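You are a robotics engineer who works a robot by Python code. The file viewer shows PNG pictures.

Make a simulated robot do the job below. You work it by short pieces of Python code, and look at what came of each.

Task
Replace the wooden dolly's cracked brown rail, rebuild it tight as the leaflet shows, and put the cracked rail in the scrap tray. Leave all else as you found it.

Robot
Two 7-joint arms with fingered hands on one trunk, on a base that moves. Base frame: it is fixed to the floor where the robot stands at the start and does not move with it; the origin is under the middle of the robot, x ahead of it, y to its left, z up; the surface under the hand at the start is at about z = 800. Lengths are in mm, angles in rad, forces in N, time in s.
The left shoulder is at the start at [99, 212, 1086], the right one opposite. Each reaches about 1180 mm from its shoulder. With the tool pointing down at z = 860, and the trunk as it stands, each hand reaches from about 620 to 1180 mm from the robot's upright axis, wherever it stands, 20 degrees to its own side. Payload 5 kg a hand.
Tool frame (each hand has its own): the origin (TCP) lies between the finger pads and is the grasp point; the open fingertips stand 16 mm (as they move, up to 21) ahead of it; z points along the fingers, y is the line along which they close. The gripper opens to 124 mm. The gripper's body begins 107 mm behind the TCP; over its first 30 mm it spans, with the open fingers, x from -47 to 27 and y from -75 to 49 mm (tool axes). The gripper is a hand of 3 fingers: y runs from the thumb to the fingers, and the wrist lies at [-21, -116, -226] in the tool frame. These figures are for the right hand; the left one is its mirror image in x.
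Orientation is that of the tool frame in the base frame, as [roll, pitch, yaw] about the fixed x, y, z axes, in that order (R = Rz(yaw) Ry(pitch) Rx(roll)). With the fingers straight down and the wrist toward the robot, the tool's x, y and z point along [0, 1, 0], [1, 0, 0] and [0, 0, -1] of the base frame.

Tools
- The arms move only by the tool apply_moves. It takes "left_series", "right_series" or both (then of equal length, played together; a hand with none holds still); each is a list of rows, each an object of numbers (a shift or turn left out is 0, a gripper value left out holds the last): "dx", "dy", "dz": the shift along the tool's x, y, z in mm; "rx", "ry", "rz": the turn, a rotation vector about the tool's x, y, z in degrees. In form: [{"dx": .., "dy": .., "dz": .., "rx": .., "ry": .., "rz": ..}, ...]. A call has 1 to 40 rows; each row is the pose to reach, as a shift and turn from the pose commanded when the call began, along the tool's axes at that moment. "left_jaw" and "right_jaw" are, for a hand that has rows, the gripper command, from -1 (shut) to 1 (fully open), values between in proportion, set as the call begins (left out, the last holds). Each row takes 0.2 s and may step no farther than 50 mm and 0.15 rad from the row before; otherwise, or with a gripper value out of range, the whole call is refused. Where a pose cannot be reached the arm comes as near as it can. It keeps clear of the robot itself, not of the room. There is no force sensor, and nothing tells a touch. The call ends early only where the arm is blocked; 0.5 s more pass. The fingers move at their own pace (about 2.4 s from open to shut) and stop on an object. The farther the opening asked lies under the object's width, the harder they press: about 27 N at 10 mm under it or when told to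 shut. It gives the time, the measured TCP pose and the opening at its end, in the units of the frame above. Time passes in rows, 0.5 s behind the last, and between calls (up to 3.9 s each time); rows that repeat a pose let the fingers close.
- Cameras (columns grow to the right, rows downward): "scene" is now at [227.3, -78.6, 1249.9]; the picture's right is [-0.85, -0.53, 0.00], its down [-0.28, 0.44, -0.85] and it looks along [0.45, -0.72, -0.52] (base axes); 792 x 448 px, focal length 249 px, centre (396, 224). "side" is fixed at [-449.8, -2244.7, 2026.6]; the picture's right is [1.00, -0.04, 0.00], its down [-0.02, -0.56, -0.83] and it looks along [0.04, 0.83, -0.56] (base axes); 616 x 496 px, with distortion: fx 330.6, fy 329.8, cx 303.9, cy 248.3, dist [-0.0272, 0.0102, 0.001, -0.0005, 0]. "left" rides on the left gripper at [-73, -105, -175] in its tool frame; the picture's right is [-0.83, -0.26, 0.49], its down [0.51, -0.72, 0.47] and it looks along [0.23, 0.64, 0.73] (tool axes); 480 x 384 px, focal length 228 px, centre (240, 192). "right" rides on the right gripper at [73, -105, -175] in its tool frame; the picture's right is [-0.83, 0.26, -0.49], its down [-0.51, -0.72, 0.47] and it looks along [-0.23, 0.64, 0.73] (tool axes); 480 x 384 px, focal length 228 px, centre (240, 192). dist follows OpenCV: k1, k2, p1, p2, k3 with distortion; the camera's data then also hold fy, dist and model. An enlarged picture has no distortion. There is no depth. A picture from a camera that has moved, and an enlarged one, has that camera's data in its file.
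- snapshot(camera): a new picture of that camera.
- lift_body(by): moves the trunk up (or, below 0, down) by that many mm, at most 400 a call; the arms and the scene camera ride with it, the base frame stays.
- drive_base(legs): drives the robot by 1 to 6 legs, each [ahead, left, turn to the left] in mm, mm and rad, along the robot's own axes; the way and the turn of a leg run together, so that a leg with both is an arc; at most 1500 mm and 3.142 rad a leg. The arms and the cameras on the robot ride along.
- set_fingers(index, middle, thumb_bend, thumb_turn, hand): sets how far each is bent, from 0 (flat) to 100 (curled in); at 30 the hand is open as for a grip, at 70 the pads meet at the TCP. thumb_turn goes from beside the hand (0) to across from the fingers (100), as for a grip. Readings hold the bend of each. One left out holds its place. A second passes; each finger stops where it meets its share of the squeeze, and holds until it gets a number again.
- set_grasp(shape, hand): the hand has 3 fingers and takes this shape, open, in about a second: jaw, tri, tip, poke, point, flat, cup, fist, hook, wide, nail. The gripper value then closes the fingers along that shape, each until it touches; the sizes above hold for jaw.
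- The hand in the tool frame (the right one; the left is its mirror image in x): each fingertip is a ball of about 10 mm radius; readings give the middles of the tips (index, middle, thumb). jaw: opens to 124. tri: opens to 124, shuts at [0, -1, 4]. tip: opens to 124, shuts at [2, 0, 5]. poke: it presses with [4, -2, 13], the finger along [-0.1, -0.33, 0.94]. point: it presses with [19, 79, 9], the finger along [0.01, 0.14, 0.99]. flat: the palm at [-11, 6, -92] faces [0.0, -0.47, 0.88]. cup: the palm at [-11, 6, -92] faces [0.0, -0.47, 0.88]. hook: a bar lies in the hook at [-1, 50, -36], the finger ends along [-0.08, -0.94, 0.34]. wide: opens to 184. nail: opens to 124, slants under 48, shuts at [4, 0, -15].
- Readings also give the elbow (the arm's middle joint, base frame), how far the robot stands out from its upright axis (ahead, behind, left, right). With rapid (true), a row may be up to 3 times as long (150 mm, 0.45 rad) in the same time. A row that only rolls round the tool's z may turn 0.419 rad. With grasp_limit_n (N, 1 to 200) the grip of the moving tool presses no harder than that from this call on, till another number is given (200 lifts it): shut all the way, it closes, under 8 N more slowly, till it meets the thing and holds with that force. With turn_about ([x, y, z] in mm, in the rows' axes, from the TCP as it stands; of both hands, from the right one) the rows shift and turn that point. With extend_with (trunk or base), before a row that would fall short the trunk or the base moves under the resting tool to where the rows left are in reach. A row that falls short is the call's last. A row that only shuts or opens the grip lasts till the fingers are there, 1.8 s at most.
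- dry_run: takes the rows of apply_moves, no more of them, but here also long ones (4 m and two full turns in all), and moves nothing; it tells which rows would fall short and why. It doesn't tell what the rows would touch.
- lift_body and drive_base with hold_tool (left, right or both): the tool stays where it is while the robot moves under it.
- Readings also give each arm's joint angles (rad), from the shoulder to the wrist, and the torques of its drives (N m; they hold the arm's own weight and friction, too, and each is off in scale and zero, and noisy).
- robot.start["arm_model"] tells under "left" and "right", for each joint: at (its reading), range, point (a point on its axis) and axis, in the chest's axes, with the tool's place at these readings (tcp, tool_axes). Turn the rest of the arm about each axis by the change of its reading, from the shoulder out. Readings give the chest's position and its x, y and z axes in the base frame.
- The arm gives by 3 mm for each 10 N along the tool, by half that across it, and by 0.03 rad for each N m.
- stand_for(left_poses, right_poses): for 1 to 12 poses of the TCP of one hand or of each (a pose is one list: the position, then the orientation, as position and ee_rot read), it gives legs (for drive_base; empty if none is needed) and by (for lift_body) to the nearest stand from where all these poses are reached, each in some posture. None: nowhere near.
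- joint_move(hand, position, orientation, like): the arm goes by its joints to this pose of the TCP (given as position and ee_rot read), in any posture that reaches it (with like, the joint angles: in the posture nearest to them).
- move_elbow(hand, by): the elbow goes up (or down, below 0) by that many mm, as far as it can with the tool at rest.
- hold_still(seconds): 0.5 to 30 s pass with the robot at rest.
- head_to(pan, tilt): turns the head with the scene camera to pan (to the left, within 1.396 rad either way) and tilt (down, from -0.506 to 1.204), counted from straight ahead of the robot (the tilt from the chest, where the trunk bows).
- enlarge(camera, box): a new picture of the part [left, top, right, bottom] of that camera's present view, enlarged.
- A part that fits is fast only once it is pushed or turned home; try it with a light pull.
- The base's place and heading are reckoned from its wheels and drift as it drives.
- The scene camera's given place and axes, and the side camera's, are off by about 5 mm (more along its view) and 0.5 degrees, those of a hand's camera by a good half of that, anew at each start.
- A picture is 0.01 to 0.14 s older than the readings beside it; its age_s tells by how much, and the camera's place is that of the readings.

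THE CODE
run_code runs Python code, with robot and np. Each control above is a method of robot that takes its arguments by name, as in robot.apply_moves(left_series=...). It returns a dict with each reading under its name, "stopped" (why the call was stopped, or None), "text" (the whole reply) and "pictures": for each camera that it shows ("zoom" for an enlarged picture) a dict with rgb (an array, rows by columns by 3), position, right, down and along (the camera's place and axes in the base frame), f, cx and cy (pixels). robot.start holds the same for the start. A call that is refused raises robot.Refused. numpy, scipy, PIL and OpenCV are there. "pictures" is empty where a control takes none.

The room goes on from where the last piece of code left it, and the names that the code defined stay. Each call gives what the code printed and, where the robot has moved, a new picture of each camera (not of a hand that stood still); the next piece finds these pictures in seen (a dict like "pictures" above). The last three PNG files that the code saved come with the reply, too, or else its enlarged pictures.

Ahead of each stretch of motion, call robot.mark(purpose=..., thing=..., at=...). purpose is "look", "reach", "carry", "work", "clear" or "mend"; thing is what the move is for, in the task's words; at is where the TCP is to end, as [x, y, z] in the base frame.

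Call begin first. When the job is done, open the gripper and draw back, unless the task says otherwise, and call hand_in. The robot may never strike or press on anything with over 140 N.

Request:
begin()

```text
The code runs in /workdir/runs/start0.
time: 0.0
left_position: [845.9, -1.8, 989.5]
left_ee_rot: [-3.139, 0.001, 1.57]
left_gripper_width: 123.8
left_shape: jaw
left_bend: [30.0, 30.0, 30.0, 97.0]
left_fingertips: [[-9.0, 70.5, 3.5], [15.3, 71.2, 5.5], [-0.2, -72.0, 2.9]]
left_joint angles: [1.686, 0.066, -0.487, 1.663, 0.265, -1.99, 0.543]
left_joint torques: [44.57, -3.46, 8.07, 12.59, -1.16, 1.49, -0.23]
left_elbow: [531.4, 226.9, 879.7]
right_position: [483.0, -630.0, 974.1]
right_ee_rot: [3.14, 0.0, 1.57]
right_gripper_width: 123.7
right_shape: jaw
right_bend: [30.0, 30.0, 30.0, 97.0]
right_fingertips: [[9.6, 70.8, 3.9], [-16.8, 71.9, 5.1], [0.4, -72.0, 2.1]]
right_joint angles: [1.29, 2.255, -0.874, 2.082, 2.053, -0.607, -0.077]
right_joint torques: [5.87, 26.24, 18.18, -8.11, 0.63, 1.52, -0.08]
right_elbow: [-53.6, -600.1, 1324.1]
trunk travel left (down, up): [-275.0, 288.0]
robot x, y, heading: [2.3, 3.0, 0.008]
stands out: [943.0, 297.0, 303.0, 725.0]
chest position: [82.2, -0.1, 1098.2]
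chest axes: [[0.8074, 0.0, -0.59], [0.0, 1.0, 0.0], [0.59, 0.0, 0.8074]]
head pan, tilt: [-1.009, 0.548]
at 0 s; pictures: scene, right, left, side
```

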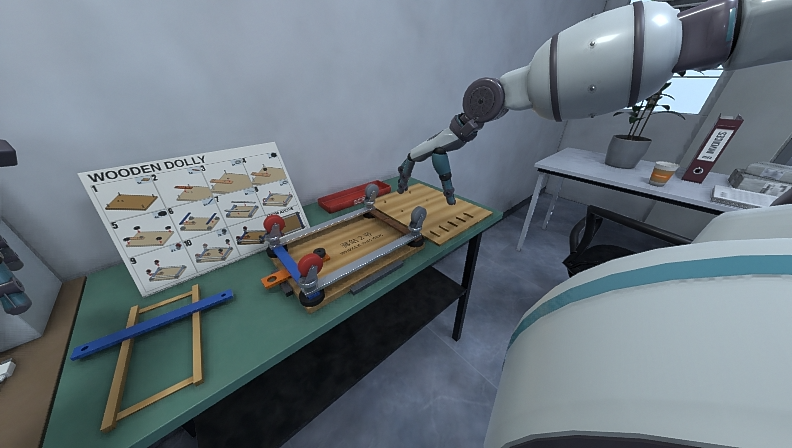

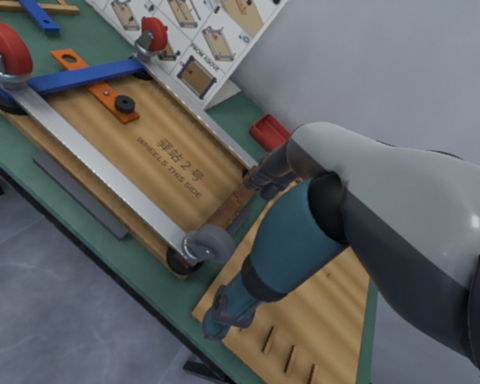

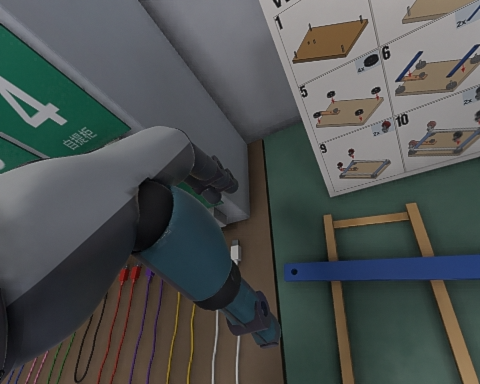

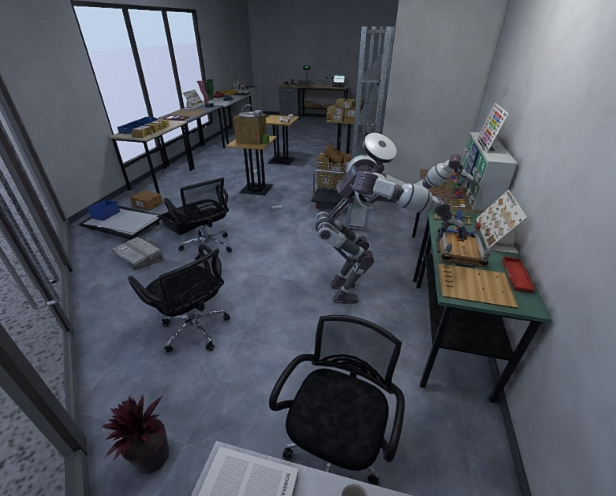

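```python
from PIL import Image
import cv2, json
print(robot.start.keys())
print(robot.start["arm_model"])
def save(p,name):
    Image.fromarray(np.asarray(p['rgb']).astype(np.uint8)).save(name)
def zoom(cam,box,name=None):
    r=robot.enlarge(camera=cam,box=box)
    p=r['pictures']['zoom']
    if name: save(p,name)
    return p
z1=zoom('scene',[70,135,310,300],'a.png')
z2=zoom('scene',[250,170,450,320],'b.png')
z3=zoom('scene',[60,270,250,440],'c.png')
print({k:(v if k!='rgb' else v.shape) for k,v in z1.items()})
```

```text
dict_keys(['stopped', 'text', 'time', 'left_position', 'left_ee_rot', 'left_gripper_width', 'left_shape', 'left_bend', 'left_fingertips', 'left_joint angles', 'left_joint torques', 'left_elbow', 'right_position', 'right_ee_rot', 'right_gripper_width', 'right_shape', 'right_bend', 'right_fingertips', 'right_joint angles', 'right_joint torques', 'right_elbow', 'trunk travel left (down, up)', 'robot x, y, heading', 'stands out', 'chest position', 'chest axes', 'head pan, tilt', 'pictures', 'arm_model'])
{'left': {'at': [1.68599, 0.06667, -0.48695, 1.66417, 0.26616, -1.99055, 0.54245], 'range': [[-1.15192, 2.96706], [-0.40143, 2.56563], [-2.56563, 2.56563], [0.03491, 2.51327], [-2.86234, 2.86234], [-2.00713, 2.00713], [-3.00197, 3.00197]], 'point': [[20.0, 127.9, 0.0], [20.0, 211.7, 0.0], [162.2, 221.3, 16.5], [491.6, 226.9, 86.5], [503.8, 161.1, 216.1], [455.0, 19.6, 476.4], [507.6, 19.6, 460.4]], 'axis': [[0.0, -1.0, 0.0], [-0.1149, 0.0, 0.9934], [-0.9912, -0.0667, -0.1147], [0.1123, -0.8818, -0.4581], [0.1627, 0.4711, -0.8669], [-0.1494, -0.8567, -0.4936], [-0.9569, -0.0004, 0.2903]], 'slides': [False, False, False, False, False, False, False], 'tcp': [681.5, -1.6, 362.5], 'tool_axes': [[-0.0005, 1.0, -0.0004], [0.8078, 0.0006, 0.5895], [0.5895, 0.0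, -0.8078]]}, 'right': {'at': [1.28945, 2.25462, -0.87424, 2.08183, 2.05233, -0.60737, -0.07697], 'range': [[-1.15192, 2.96706], [-0.40143, 2.56563], [-2.56563, 2.56563], [0.03491, 2.51327], [-2.86234, 2.86234], [-2.00713, 2.00713], [-3.00197, 3.00197]], 'point': [[20.0, -128.0, 0.0], [20.0, -211.7, 0.0], [-67.1, -323.0, 25.2], [-243.5, -600.0, 100.1], [-115.0, -638.9, 157.0], [170.4, -652.1, 249.5], [223.1, -652.0, 233.6]], 'axis': [[0.0, -1.0, 0.0], [-0.2777, 0.0, -0.9607], [-0.6069, -0.7751, 0.1755], [-0.2647, 0.4053, 0.875], [0.9505, -0.0437, 0.3077], [-0.0219, -0.997, -0.0741], [0.9574, 0.0005, -0.2887]], 'slides': [False, False, False, False, False, False, False], 'tcp': [397.1, -630.6, 136.0], 'tool_axes': [[-0.0003, 1.0, 0.0005], [0.8068, 0.0, 0.5909], [0.5909, 0.0006, -0.8068]]}}
{'position': array([ 227.3,  -78.6, 1249.9]), 'right': array([-0.8464, -0.5326,  0.    ]), 'down': array([-0.2772,  0.4406, -0.8538]), 'along': array([ 0.4547, -0.7227, -0.5206]), 'f': 676.9, 'cx': 955.3, 'cy': 241.6, 'age_s': 0.02, 'rgb': (448, 792, 3)}
at 0 s; pictures: a.png, b.png, c.png
```

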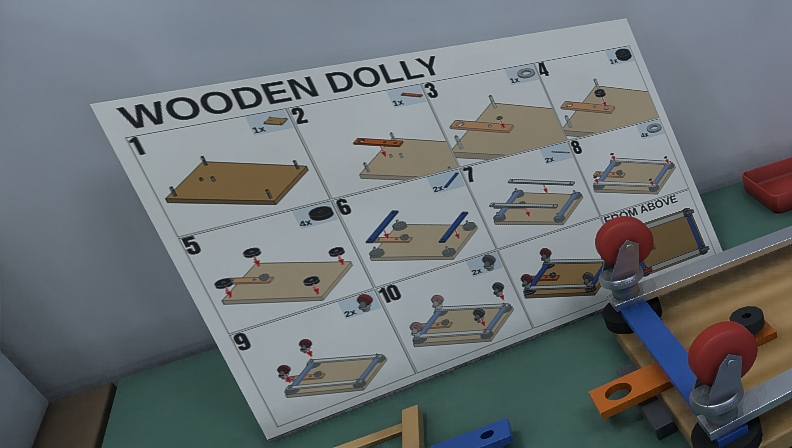

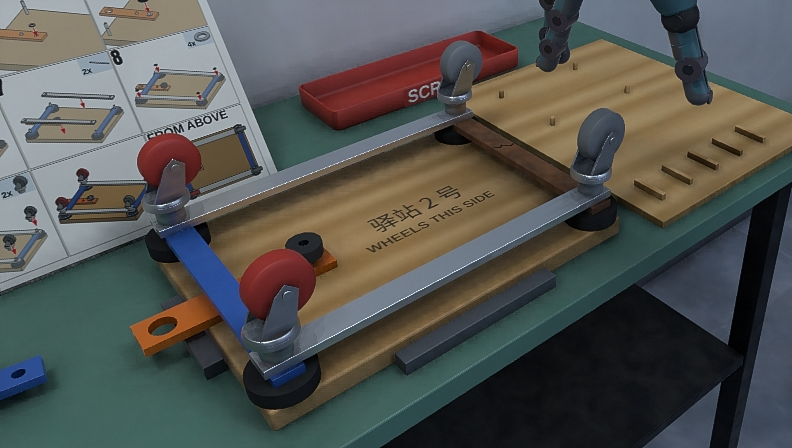

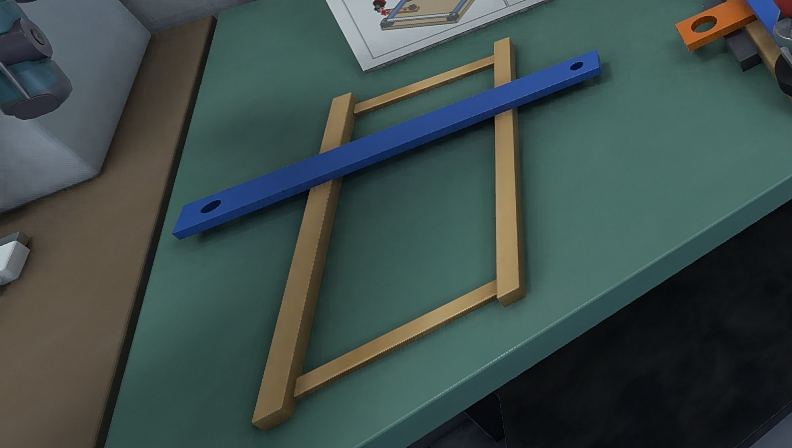

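```python
z1=zoom('scene',[160,140,292,215],'a.png')
z2=zoom('scene',[100,195,232,270],'b.png')
z3=zoom('scene',[180,185,312,260],'c.png')
```

```text
at 0 s; pictures: a.png, b.png, c.png
```

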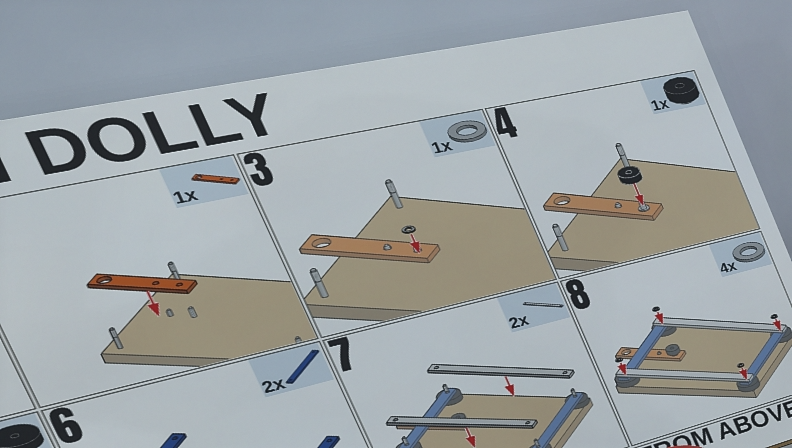

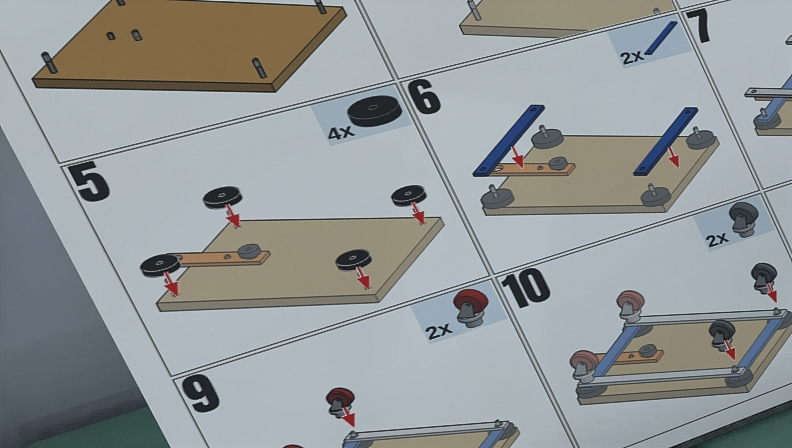

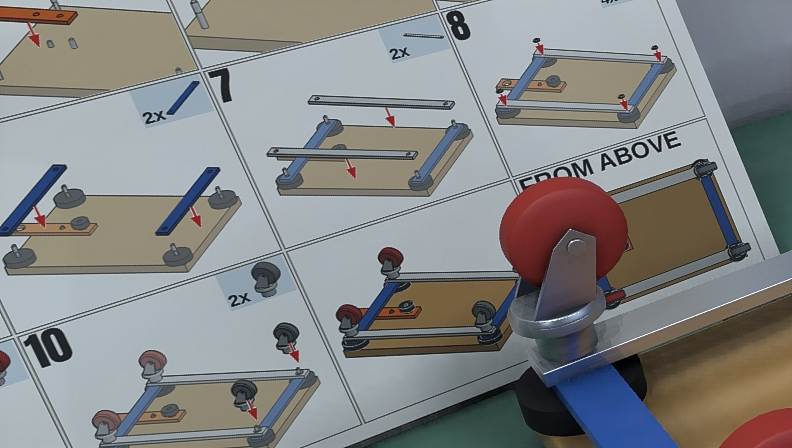

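```python
z1=zoom('scene',[115,225,247,300],'a.png')
z2=zoom('scene',[240,205,372,315],'b.png')
z3=zoom('scene',[340,170,472,260],'c.png')
```

```text
at 0 s; pictures: a.png, b.png, c.png
```

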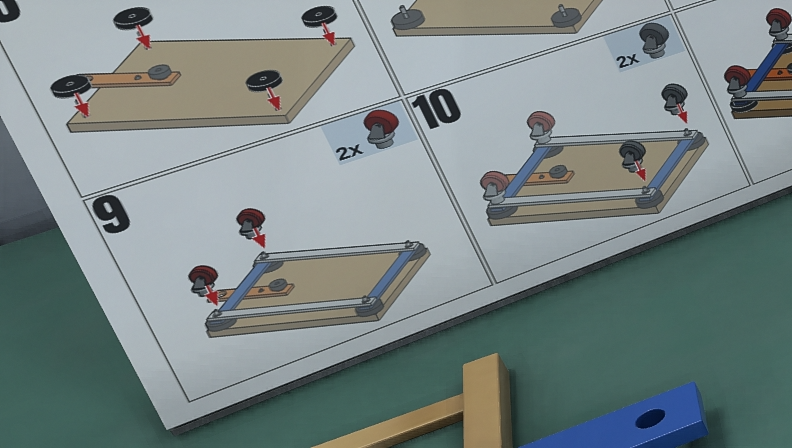

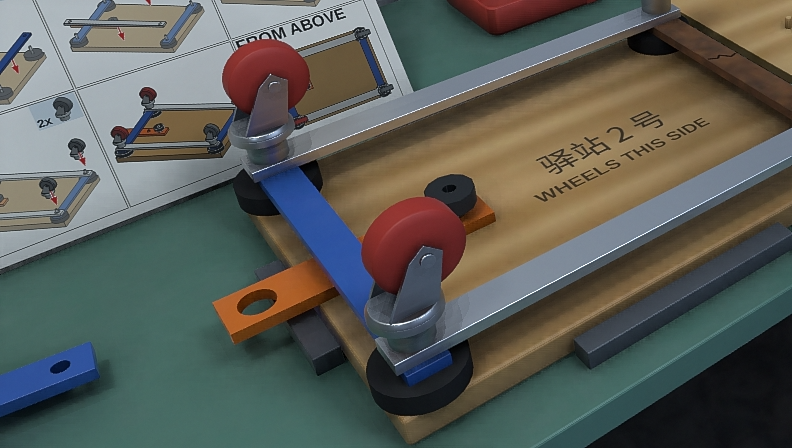

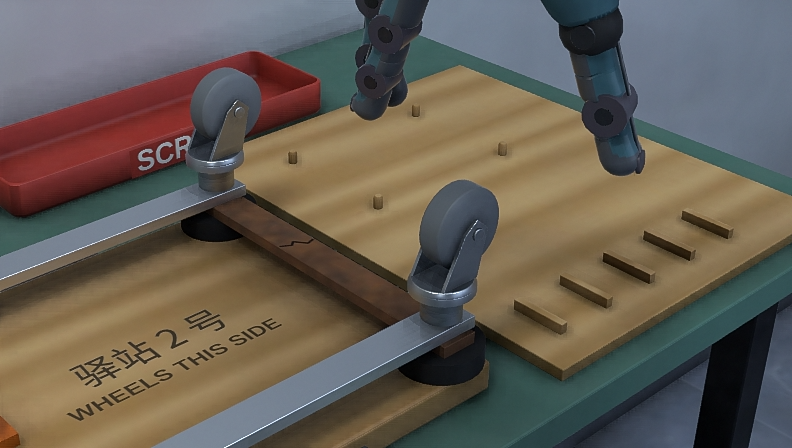

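```python
z1=zoom('scene',[280,250,350,315],'a.png')
z2=zoom('right',[140,190,280,302],'b.png')
z3=zoom('side',[420,200,560,330],'c.png')
```

```text
at 0 s; pictures: a.png, b.png, c.png
```

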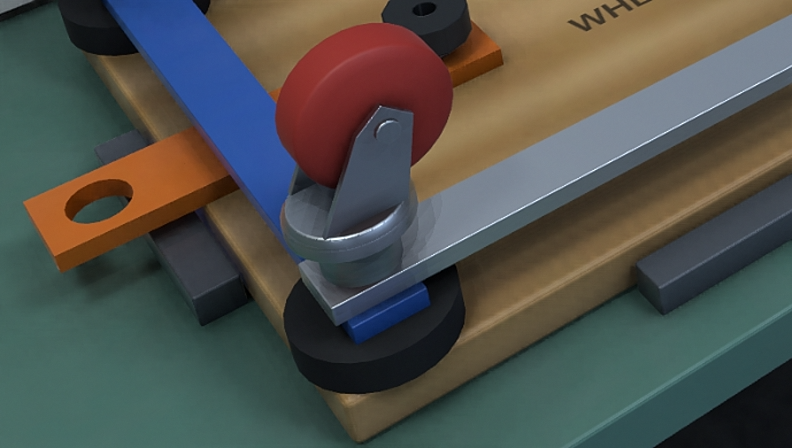

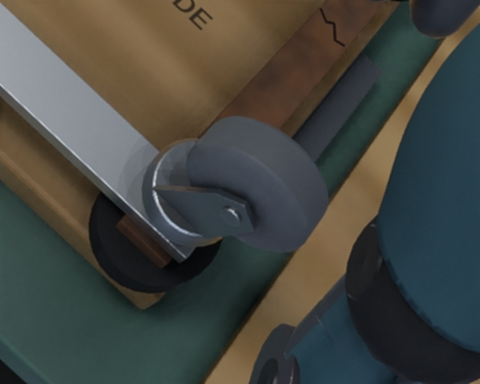

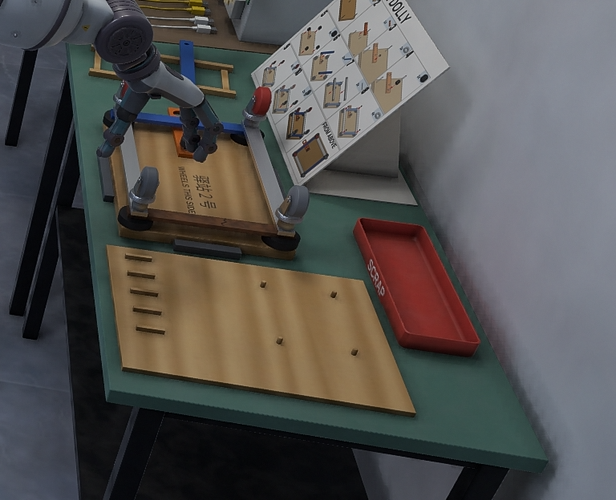

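```python
from scipy.spatial.transform import Rotation as Rot
from scipy.optimize import least_squares
np.set_printoptions(precision=1,suppress=True,linewidth=160)
def ray(p,u,v):
    if 'dist' in p and p.get('dist') is not None:
        K=np.array([[p['f'],0,p['cx']],[0,p.get('fy',p['f']),p['cy']],[0,0,1.]])
        x,y=cv2.undistortPoints(np.array([[[u,v]]],float),K,np.array(p['dist'],float))[0,0]
    else:
        x=(u-p['cx'])/p['f']; y=(v-p['cy'])/p['f']
    d=np.array(p['along'])+x*np.array(p['right'])+y*np.array(p['down'])
    return np.array(p['position'],float),d/np.linalg.norm(d)
def onz(p,u,v,z):
    o,d=ray(p,u,v); return o+d*(z-o[2])/d[2]
def proj(p,X):
    X=np.asarray(X,float)-np.array(p['position'])
    a=X@np.array(p['along'])
    return np.stack([p['cx']+p['f']*(X@np.array(p['right']))/a,p['cy']+p['f']*(X@np.array(p['down']))/a],-1)
def tri(*obs):
    A=np.zeros((3,3));b=np.zeros(3);rs=[]
    for p,u,v in obs:
        o,d=ray(p,u,v);M=np.eye(3)-np.outer(d,d);A+=M;b+=M@o;rs.append((o,M))
    X=np.linalg.solve(A,b)
    return X,[round(float(np.linalg.norm(M@(X-o))),1) for o,M in rs]
S0=robot.start['pictures']
for k in S0: print(k,{a:b for a,b in S0[k].items() if a!='rgb'})
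sA=zoom('scene',[340,170,500,260],'a.png')
sB=zoom('side',[425,250,555,325],'b.png')
sC=zoom('side',[425,205,515,277],'c.png')
```

```text
scene {'position': array([ 227.3,  -78.6, 1249.9]), 'right': array([-0.8, -0.5,  0. ]), 'down': array([-0.3,  0.4, -0.9]), 'along': array([ 0.5, -0.7, -0.5]), 'f': 249.3, 'cx': 396.0, 'cy': 224.0, 'age_s': 0.02}
right {'position': array([ 378.3, -557.4, 1147.9]), 'right': array([ 0.3, -0.8,  0.5]), 'down': array([-0.7, -0.5, -0.5]), 'along': array([ 0.6, -0.2, -0.7]), 'f': 228.4, 'cx': 240.0, 'cy': 192.0, 'age_s': 0.045}
left {'position': array([ 742.2,  -75.8, 1164. ]), 'right': array([-0.3, -0.8, -0.5]), 'down': array([-0.7,  0.5, -0.5]), 'along': array([ 0.6,  0.2, -0.7]), 'f': 228.4, 'cx': 240.0, 'cy': 192.0, 'age_s': 0.03}
side {'position': array([ -449.8, -2244.7,  2026.6]), 'right': array([ 1., -0.,  0.]), 'down': array([-0. , -0.6, -0.8]), 'along': array([ 0. ,  0.8, -0.6]), 'f': 330.6, 'cx': 303.9, 'cy': 248.3, 'fy': 329.8, 'dist': array([-0.,  0.,  0., -0.,  0.]), 'model': 'radial', 'age_s': 0.021}
at 0 s; pictures: a.png, b.png, c.png
```

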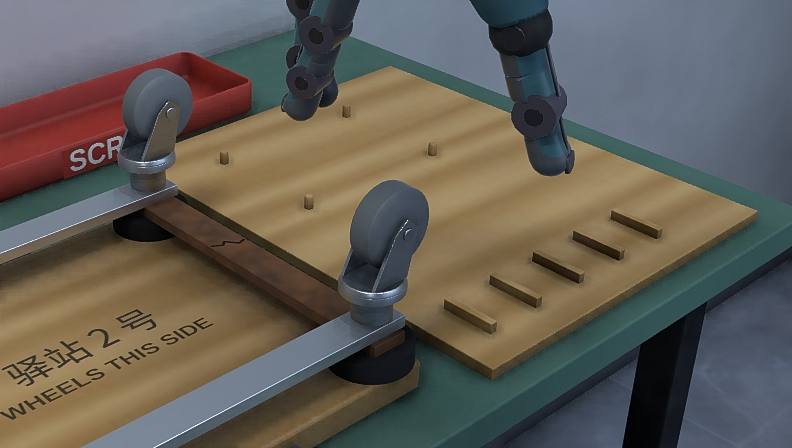

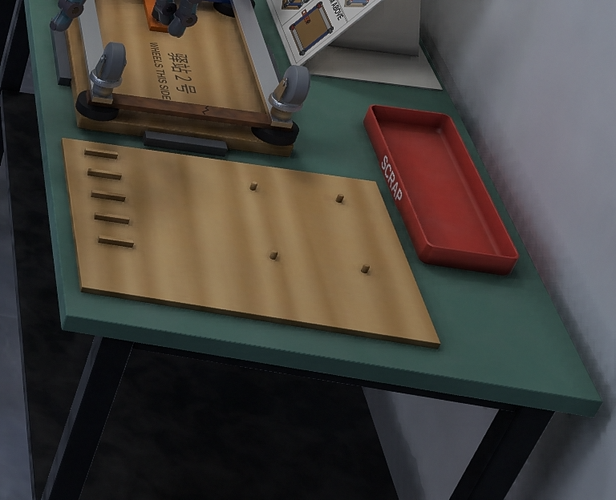

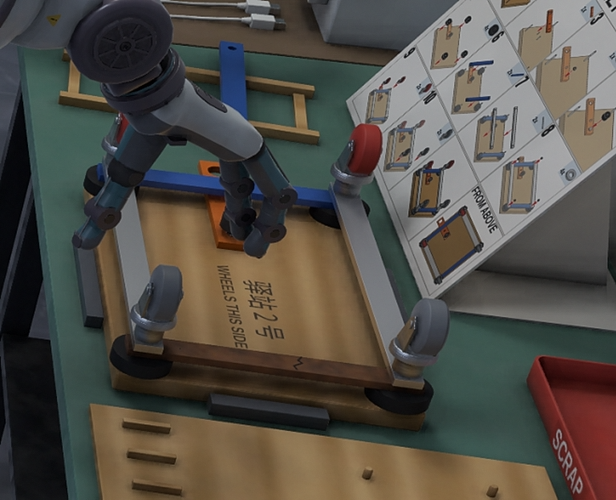

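```python
pts={'peg1':((308,196),(254,184)),'peg2':((224,152),(340,195)),'peg3':((432,144),(274,252)),'peg4':((346,106),(366,265)),
'boardNearL':((492,370),(62,138)),'boardNearR':((757,210),(81,289)),'boardFarR':((391,66),(440,344)),
'ridge1n':((493,321),(85,151)),'ridge1f':((446,299),(117,155)),'ridge5n':((660,229),(98,239)),'ridge5f':((613,211),(133,244))}
for k,(a,b) in pts.items(): print(k,tri((sA,*a),(sB,*b)))
print('grey near wheel',tri((sA,390,222),(sC,166,292)))
print('grey far wheel',tri((sA,158,104),(sC,430,326)))
print('crack',tri((sA,228,243),(sC,299,364)))
sD=zoom('scene',[240,200,380,320],'a.png')
sE=zoom('scene',[60,270,250,440],'b.png')
rA=zoom('right',[0,0,240,192],'c.png')
```

```text
peg1 (array([ 641.8, -777.9,  819.6]), [2.1, 2.1])
peg2 (array([ 736.8, -805.8,  820.4]), [2.8, 2.8])
peg3 (array([ 602.5, -906.3,  820.1]), [2.1, 2.1])
peg4 (array([ 698.2, -934.7,  820.6]), [2.6, 2.6])
boardNearL (array([ 442.4, -660.6,  810.5]), [3.1, 3.1])
boardNearR (array([ 355.3, -949.1,  810.9]), [1.1, 1.1])
boardFarR (array([  718.1, -1056.4,   811. ]), [2.5, 2.5])
ridge1n (array([ 457.9, -698.4,  817.9]), [1.6, 1.6])
ridge1f (array([ 495.6, -708. ,  816.9]), [2.4, 2.4])
ridge5n (array([ 405.1, -870.6,  817.7]), [1.6, 1.6])
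ridge5f (array([ 443.4, -880.9,  816.9]), [2.1, 2.1])
grey near wheel (array([ 500.8, -629.4,  910.6]), [3.2, 3.2])
grey far wheel (array([ 711.5, -692.3,  910.2]), [3.1, 3.1])
crack (array([ 630.2, -654.5,  844.5]), [3.2, 3.2])
at 0 s; pictures: a.png, b.png, c.png
```

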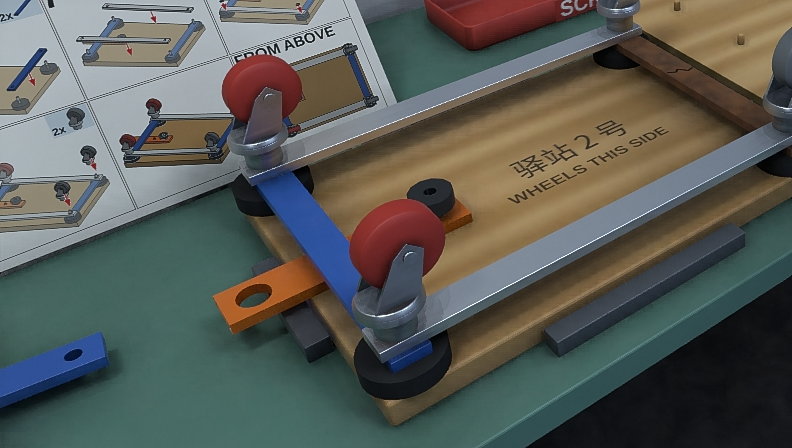

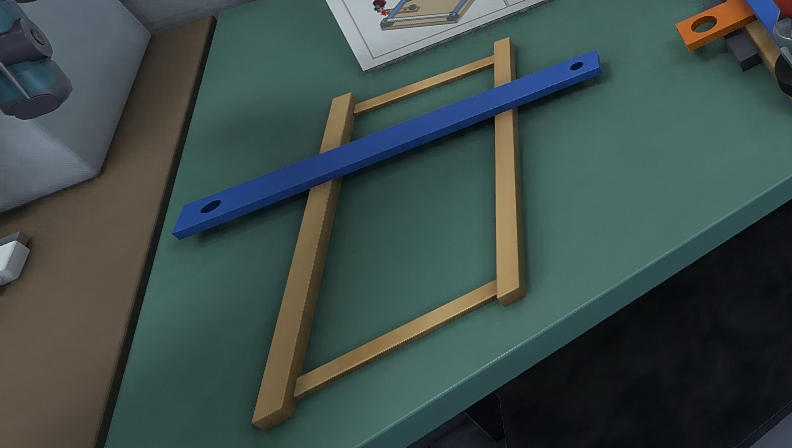

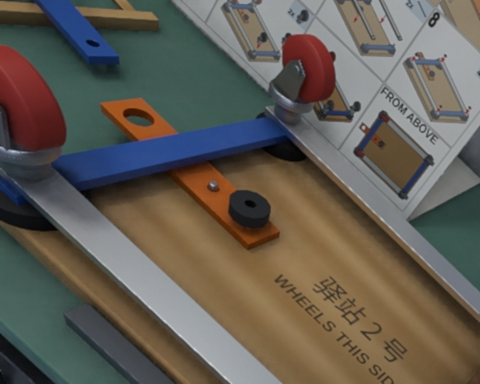

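```python
lA=zoom('left',[280,0,380,80],'a.png')
lB=zoom('left',[315,110,415,190],'b.png')
lC=zoom('left',[390,80,480,170],'c.png')
```

```text
at 0 s; pictures: a.png, b.png, c.png
```

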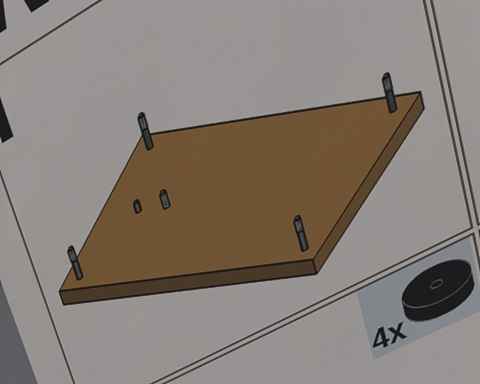

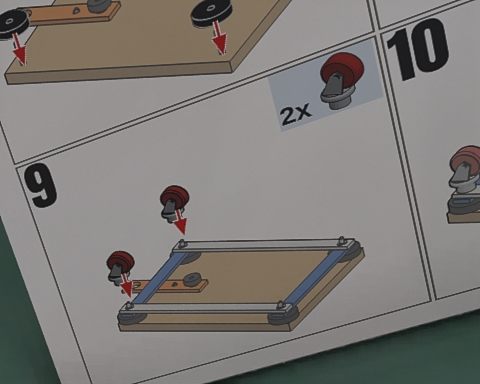

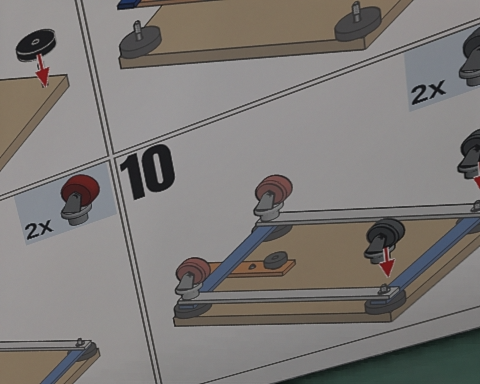

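```python
h1=zoom('scene',[390,200,440,255],'a.png')
h2=zoom('right',[0,15,80,115],'b.png')
h3=zoom('right',[110,10,190,85],'c.png')
```

```text
at 0 s; pictures: a.png, b.png, c.png
```

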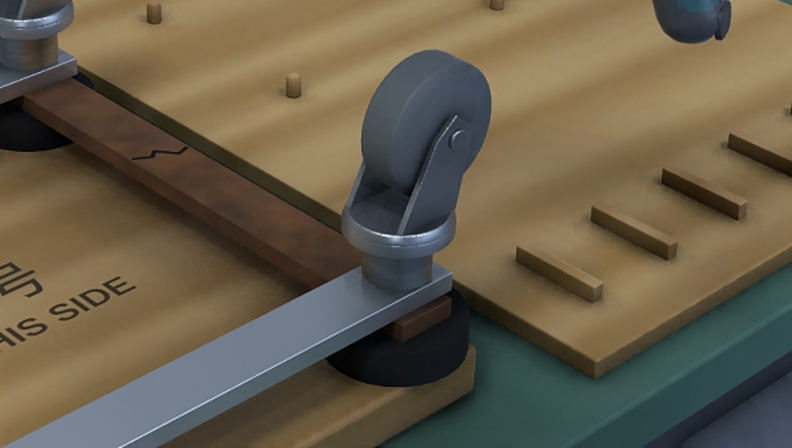

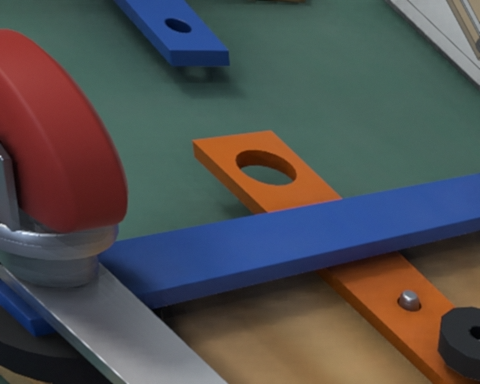

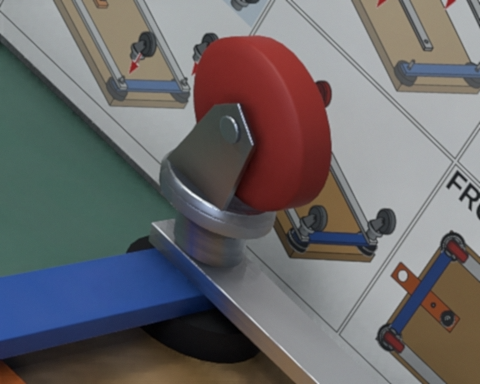

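```python
print('red far wheel',tri((sD,262,90),(sC,366,150),(rA,308,67)))
print('knob top',tri((sD,430,191),(rA,249,203)))
print('orange hole',tri((sD,253,296),(rA,139,119),(sC,212,170)))
print('blue hole R',tri((sD,73,354),(rA,93,43)))
lD=zoom('left',[260,180,480,384],'a.png')
for n,(u,v) in {'blueL':(211,206),'blueR':(576,66)}.items(): print(n,onz(sE,u,v,822))
print('blueL',tri((sE,211,206),(S0['left'],294,272),(sC,231,48)))
for n,(u,v) in {'rackL_near':(268,420),'rackL_far':(342,95),'rackR_near':(511,293),'rackR_far':(502,40)}.items(): print(n,onz(sE,u,v,815))
for n,(u,v) in {'tray1':(372,105),'tray2':(446,113),'tray3':(519,258),'tray4':(424,247)}.items(): print(n,onz(sB,u,v,825))
for n,(u,v) in {'benchNR':(65,316),'benchFR':(602,401)}.items(): print(n,onz(sB,u,v,800))
print('bench NL',onz(sC,20,52,800))
print('leaflet',onz(S0['scene'],143,297,800),onz(sC,437,301,800),onz(sC,346,103,800))
print('leaflet top', tri((S0['scene'],78,171),(S0['side'],510,190)), tri((S0['scene'],275,141),(S0['side'],527,217)))
```

```text
red far wheel (array([ 805.4, -383.1,  907.2]), [4.1, 4.2, 2.9])
knob top (array([ 675.4, -411.6,  850.3]), [1.1, 1.1])
orange hole (array([ 712. , -292.2,  830.6]), [2.2, 1.8, 3.1])
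blue hole R (array([ 771.2, -207.9,  820.1]), [1.4, 1.4])
blueL [848.5  -5.5 822. ]
blueR [ 766.2 -206.4  822. ]
blueL (array([856.4,  -5.1, 820.7]), [3.3, 3.3, 6.3])
rackL_near [657.1  13.4 815. ]
rackL_far [906.2 -89.  815. ]
rackR_near [617.5 -88.2 815. ]
rackR_far [ 863.7 -189.2  815. ]
tray1 [ 881.1 -622.6  825. ]
tray2 [ 970.  -644.8  825. ]
tray3 [ 884.7 -933.   825. ]
tray4 [ 784. -909.  825.]
benchNR [ 327.6 -981.2  800. ]
benchFR [  856.5 -1135.6   800. ]
bench NL [634.7  39.7 800. ]
leaflet [ 946.9 -109.6  800. ] [ 859.8 -493.2  800. ] [960.3 -97.6 800. ]
leaflet top (array([1105.3, -153.7, 1064.4]), [1.3, 1.3]) (array([ 977.6, -555.9, 1067.7]), [2.9, 2.9])
at 0 s; pictures: a.png
```

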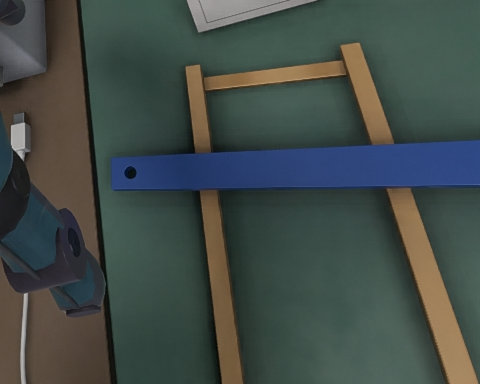

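```python
AM=robot.start['arm_model']
def fk(side,q):
    m=AM[side];R=np.eye(3);t=np.zeros(3);ax=[];pt=[]
    for i in range(7):
        a=np.array(m['axis'][i]);a=a/np.linalg.norm(a);p=np.array(m['point'][i])
        ax.append(R@a);pt.append(R@p+t)
        Ri=Rot.from_rotvec(a*(q[i]-m['at'][i])).as_matrix()
        t=R@(p-Ri@p)+t;R=R@Ri
    T=np.array(m['tool_axes']).T
    U_,_,V_=np.linalg.svd(T);T=U_@V_
    return R@np.array(m['tcp'])+t,R@T,np.array(ax),np.array(pt)
def ik(side,P,Rm,q0,it=60,qref=None):
    lo,hi=np.array(AM[side]['range']).T;lo=lo+0.02;hi=hi-0.02
    q=np.clip(np.array(q0,float),lo,hi)
    for _ in range(it):
        p,R,ax,pt=fk(side,q)
        e=np.r_[(P-p)/300,Rot.from_matrix(Rm@R.T).as_rotvec()]
        if np.linalg.norm(e)<1e-3: return q,True
        J=np.vstack([np.cross(ax,p-pt).T/300,ax.T])
        act=np.ones(7,bool)
        for k in range(3):
            Jm=J*act
            dq=Jm.T@np.linalg.solve(Jm@Jm.T+1e-3*np.eye(6),e)
            bad=((q<=lo+1e-6)&(dq<0))|((q>=hi-1e-6)&(dq>0))
            if not bad.any():break
            act&=~bad
        n=np.abs(dq).max()
        if n>0.3:dq*=0.3/n
        q=np.clip(q+dq,lo,hi)
    return q,False
def Rdown(a):
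    # tool z down, tool y along heading a (rad, base frame)
    y=np.array([np.cos(a),np.sin(a),0]);z=np.array([0,0,-1.]);return np.stack([np.cross(y,z),y,z],1)
CP=np.array(robot.start['chest position']);CA=np.array(robot.start['chest axes']).T
def yawrange(side,P,q0,dz=0):
    Pc=CA.T@(np.array(P,float)-CP-[0,0,dz])
    q,ok=ik(side,Pc,CA.T@Rdown(0),q0,200)
    if not ok: return None
    out=[]
    for s in(-1,1):
        qq=q;a=0
        while abs(a)<300:
            q2,ok=ik(side,Pc,CA.T@Rdown(np.radians(a+s*5)),qq)
            if not ok or np.abs(q2-qq).max()>0.5:break
            qq=q2;a+=s*5
        out.append(a)
    return out
qR=np.array(robot.start['right_joint angles']);qL=np.array(robot.start['left_joint angles'])
for x in (550,660,770,880,990):
    print(x,[(y,yawrange('right',[x,y,905],qR)) for y in(-400,-165,0,165)])
print('mirror-posture')
for x in (550,660,770,880,990):
    print(x,[(y,yawrange('left',[x,-y,905],qL)) for y in(-400,-165,0,165)])
```

```text
550 [(-400, [-130, 10]), (-165, None), (0, [0, 150]), (165, None)]
660 [(-400, [-135, 210]), (-165, [-95, 210]), (0, [-5, 125]), (165, None)]
770 [(-400, [-145, 195]), (-165, [-70, 150]), (0, None), (165, None)]
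880 [(-400, [-115, 115]), (-165, [-40, 95]), (0, None), (165, None)]
990 [(-400, [-65, 60]), (-165, None), (0, None), (165, None)]
mirror-posture
550 [(-400, [-220, 115]), (-165, None), (0, [-265, 80]), (165, [-265, 85])]
660 [(-400, [-210, 130]), (-165, [-235, 110]), (0, [-245, 110]), (165, [-245, 115])]
770 [(-400, [-195, 145]), (-165, [-215, 130]), (0, [-225, 125]), (165, [-215, 125])]
880 [(-400, [-135, 170]), (-165, [-175, 150]), (0, [-155, 50]), (165, [-125, 35])]
990 [(-400, [-65, 110]), (-165, [-90, 105]), (0, [-90, 85]), (165, [-75, 45])]
at 0 s; pictures: none, as the robot has not moved
```

```python
ST=robot.start
def pose(side,r=None):
    r=r or ST
    return np.array(r[side+'_position'],float),Rot.from_euler('xyz',r[side+'_ee_rot']).as_matrix()
def row(P0,R0,P,R):
    d=R0.T@(np.array(P,float)-P0);w=np.degrees(Rot.from_matrix(R0.T@R).as_rotvec())
    return dict(dx=float(d[0]),dy=float(d[1]),dz=float(d[2]),rx=float(w[0]),ry=float(w[1]),rz=float(w[2]))
P0,R0=pose('right')
rows=[row(P0,R0,[660,-240,980],Rdown(0)),row(P0,R0,[660,-240,905],Rdown(0))]+[row(P0,R0,[660,-240,905],Rdown(np.radians(a))) for a in range(20,261,20)]
r=robot.dry_run(right_series=rows);print(r)
```

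```text
{'stopped': None, 'text': 'right hand would fall short: row 11, 12, 13, 14 (row 11: joint 1, 3, 7 at its end (1 is at the shoulder); short by 3.0 mm and 0.995 rad; another posture of the arm reaches the last pose; with extend_with the robot looks for a place from which the rows are in reach)\nright fingertips at the last pose, as now bent (base frame): [[657.0, -312.0, 901.0], [632.0, -309.0, 900.0], [673.0, -170.0, 903.0]]', 'right hand would fall short': 'row 11, 12, 13, 14 (row 11: joint 1, 3, 7 at its end (1 is at the shoulder); short by 3.0 mm and 0.995 rad; another posture of the arm reaches the last pose; with extend_with the robot looks for a place from which the rows are in reach)', 'right fingertips at the last pose, as now bent (base frame)': [[657.0, -312.0, 901.0], [632.0, -309.0, 900.0], [673.0, -170.0, 903.0]], 'pictures': {}}
at 0 s; pictures: scene, side
```

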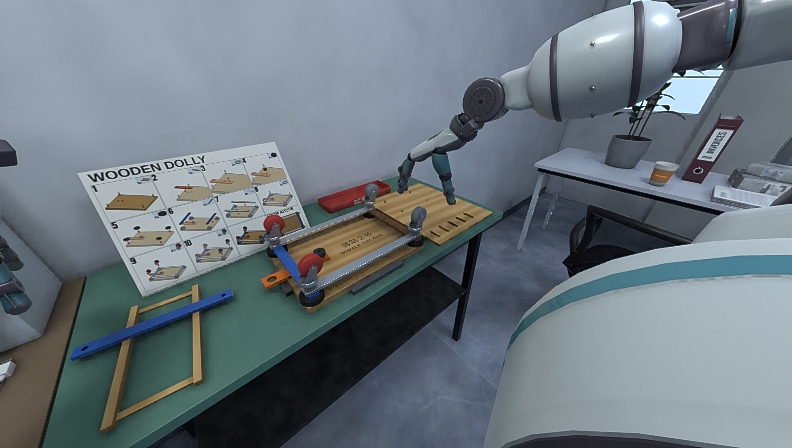

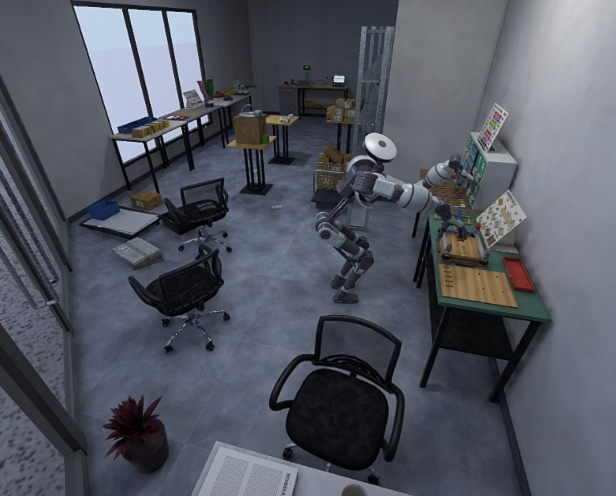

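```python
import re
def firstshort(r,side):
    k=side+' hand would fall short'
    if k not in r: return None,''
    m=re.search(r'row (\d+)',r[k]);return int(m.group(1)),r[k]
def scan(side,P,a0=0,h=0,step=10,n=24,r0=None,why=False):
    P0,R0=pose(side,r0);out=[]
    for s in(-1,1):
        angs=[a0+s*step*i for i in range(1,n+1)]
        rows=[row(P0,R0,np.array(P)+[0,0,80],Rdown(np.radians(a0+h))),row(P0,R0,P,Rdown(np.radians(a0+h)))]+[row(P0,R0,P,Rdown(np.radians(a+h))) for a in angs]
        r=robot.dry_run(**{side+'_series':rows})
        i,t=firstshort(r,side)
        if i is None: out.append(angs[-1])
        elif i<2: return 'X'+(t[t.find('('):][:80] if why else '')
        else: out.append(([a0]+angs)[i-2])
        if why and i is not None: out.append(t[t.find('(row')+8:t.find(';')])
    return out
for P in ([660,-240,905],[880,-240,905],[660,90,905],[880,90,905],[837,-340,880],[938,-340,880],[938,-475,880],[658,-320,830],[658,-460,830],[1065,-390,830],[770,-240,840]):
    print(P,scan('right',P,why=True))
```

```text
[660, -240, 905] [-130, ' joint 1, 3, 7 at its end (1 is at the shoulder)', 180, ' joint 1, 3, 7 at its end (1 is at the shoulder)']
[880, -240, 905] [-170, ' joint 3, 7 at its end (1 is at the shoulder)', 180, ' joint 3, 7 at its end (1 is at the shoulder)']
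[660, 90, 905] X(row 1: the arm would meet the other arm; short by 110.0 mm and 0.0 rad; the las
[880, 90, 905] X(row 1: the arm would meet the other arm; short by 203.0 mm and 0.0 rad; the las
[837, -340, 880] [-170, ' joint 3, 7 at its end (1 is at the shoulder)', 180, ' joint 3, 7 at its end (1 is at the shoulder)']
[938, -340, 880] [-150, ' joint 3, 6 at its end (1 is at the shoulder)', 110, ' the arm is stretched']
[938, -475, 880] [-140, ' the arm is stretched', 90, ' joint 2 at its end (1 is at the shoulder)']
[658, -320, 830] [-130, ' joint 2, 7 at its end (1 is at the shoulder)', 180, ' joint 2, 7 at its end (1 is at the shoulder)']
[658, -460, 830] [-160, ' joint 2, 7 at its end (1 is at the shoulder)', 180, ' joint 2, 7 at its end (1 is at the shoulder)']
[1065, -390, 830] [-90, ' the arm is stretched', 40, 'the arm is stretched']
[770, -240, 840] [-150, ' joint 3, 7 at its end (1 is at the shoulder)', 180, ' joint 3, 7 at its end (1 is at the shoulder)']
at 0 s; pictures: scene, side
```

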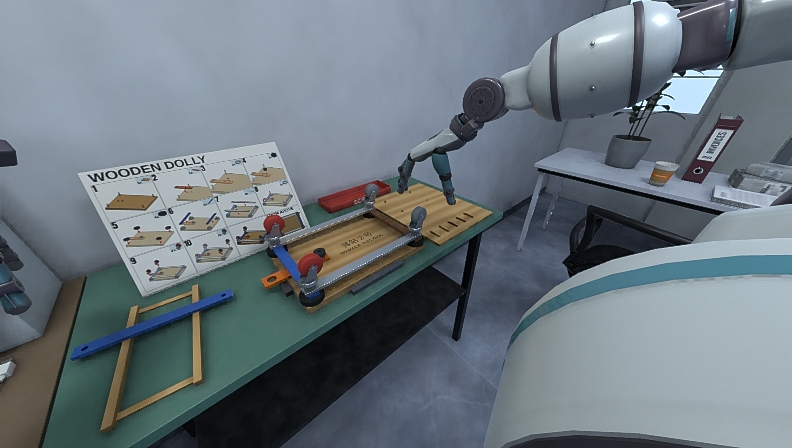

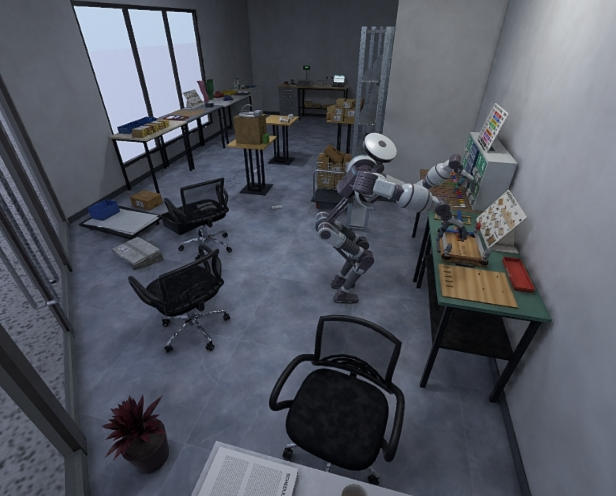

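```python
def scan2(side,P,other,a0=0,step=10,n=24,r0=None,h=0):
    P0,R0=pose(side,r0);os_='left' if side=='right' else 'right';Q0,S0_=pose(os_,r0);out=[]
    for s in(-1,1):
        angs=[a0+s*step*i for i in range(1,n+1)]
        rows=[row(P0,R0,P0,R0),row(P0,R0,np.array(P)+[0,0,80],Rdown(np.radians(a0+h))),row(P0,R0,P,Rdown(np.radians(a0+h)))]+[row(P0,R0,P,Rdown(np.radians(a+h))) for a in angs]
        ro=[row(Q0,S0_,other,Rdown(np.radians(h)))]*len(rows)
        r=robot.dry_run(**{side+'_series':rows,os_+'_series':ro})
        i,t=firstshort(r,side)
        if i is None: out.append(angs[-1])
        elif i<3: return 'X'+t[t.find('('):][:80]
        else: out.append(([a0]+angs)[i-3])
        if i is not None: out.append(t[t.find('(row')+8:t.find(';')][:30])
    return out
for P in ([660,90,905],[880,90,905],[660,160,905],[880,160,905],[630,120,905],[850,120,905]):
    print(P,scan2('right',P,[760,520,1000]))
for P in ([660,-75,850],[880,-75,850],[770,-240,845],[808,351,820],[660,351,820],[660,160,905],[880,160,905],[837,-270,880],[938,-270,880]):
    print('L',P,scan2('left',P,[600,-650,1000]))
```

```text
[660, 90, 905] [-130, ' joint 1, 3, 7 at its end (1 i', 180, ' joint 1, 3, 7 at its end (1 i']
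[880, 90, 905] [-130, ' joint 2, 3, 6 at its end (1 i', 150, ' joint 4, 6 at its end (1 is a']
[660, 160, 905] [-130, ' joint 1, 2, 3, 5, 7 at its en', 180, ' joint 1, 2, 3, 5, 7 at its en']
[880, 160, 905] [-110, ' joint 2, 6 at its end (1 is a', 140, ' the arm is stretched']
[630, 120, 905] [-120, ' joint 1, 7 at its end (1 is a', 180, ' joint 1, 7 at its end (1 is a']
[850, 120, 905] [-140, ' joint 2, 3, 6 at its end (1 i', 170, ' joint 6 at its end (1 is at t']
L [660, -75, 850] [-190, ' joint 3, 7 at its end (1 is a', 130, ' joint 3, 7 at its end (1 is a']
L [880, -75, 850] [-160, ' the arm is stretched', 140, ' joint 3, 6 at its end (1 is a']
L [770, -240, 845] [-190, ' joint 2, 6 at its end (1 is a', 120, ' joint 2, 6 at its end (1 is a']
L [808, 351, 820] [-190, ' joint 3, 7 at its end (1 is a', 160, ' joint 3, 7 at its end (1 is a']
L [660, 351, 820] [-190, ' joint 3, 7 at its end (1 is a', 130, ' joint 3, 7 at its end (1 is a']
L [660, 160, 905] [-190, ' joint 1, 7 at its end (1 is a', 130, ' joint 1, 7 at its end (1 is a']
L [880, 160, 905] [-190, ' joint 3, 7 at its end (1 is a', 160, ' joint 3, 7 at its end (1 is a']
L [837, -270, 880] [-140, ' joint 2 at its end (1 is at t', 80, ' joint 2, 6 at its end (1 is a']
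L [938, -270, 880] [-90, ' the arm is stretched', 50, 'joint 2 at its end (1 is at th']
at 0 s; pictures: scene, side
```

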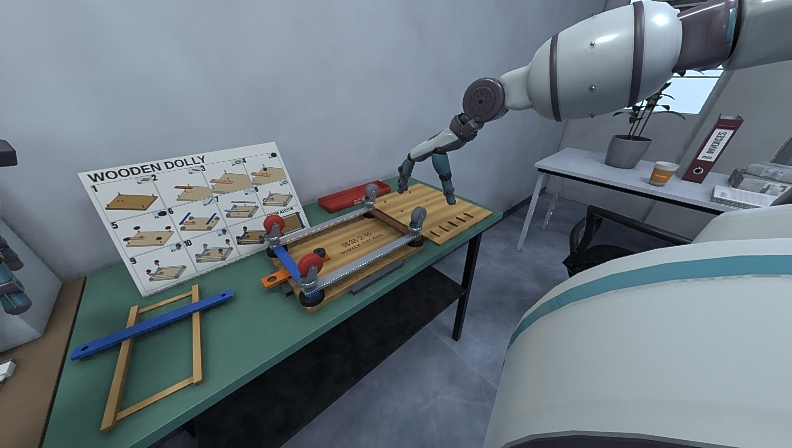

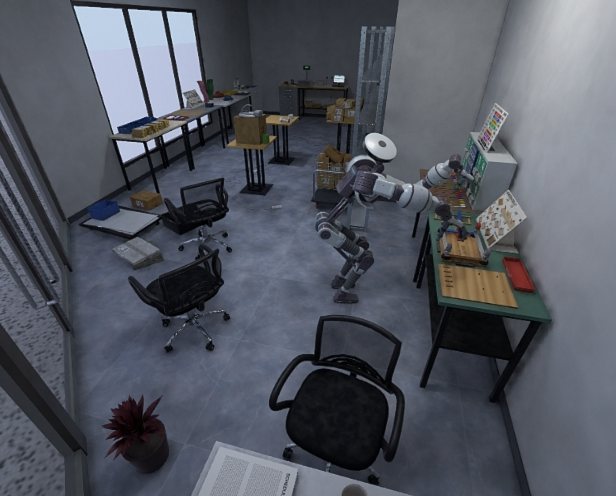

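```python
import pickle
def zat(cam,X,mag=6,ref=None,name=None):
    p=(ref or seen_all)[cam]
    u,v=proj(p,X);H,W=p['rgb'].shape[:2]
    w,h=W/mag/2,H/mag/2
    u=min(max(u,w),W-w);v=min(max(v,h),H-h)
    return zoom(cam,[float(u-w),float(v-h),float(u+w),float(v+h)],name)
seen_all=dict(S0)
C0={'gn':[503,-620,885],'gf':[713,-683,885],'rn':[597,-305,885],'rf':[808,-368,885]}
REF={}
for k,X in C0.items():
    for cam in('scene','side','right'):
        REF[k,cam]=zat(cam,X)
def montage(ps,name,cols=2,h=None):
    ims=[np.asarray(p['rgb'] if isinstance(p,dict) else p).astype(np.uint8) for p in ps]
    H=max(i.shape[0] for i in ims);W=max(i.shape[1] for i in ims);rws=(len(ims)+cols-1)//cols
    M=np.zeros((H*rws,W*cols,3),np.uint8)
    for n,i in enumerate(ims): M[(n//cols)*H:(n//cols)*H+i.shape[0],(n%cols)*W:(n%cols)*W+i.shape[1]]=i
    Image.fromarray(M).save(name)
montage([REF[k,'scene'] for k in C0],'a.png');montage([REF[k,'side'] for k in C0],'b.png')
```

```text
at 0 s; pictures: a.png, b.png
```

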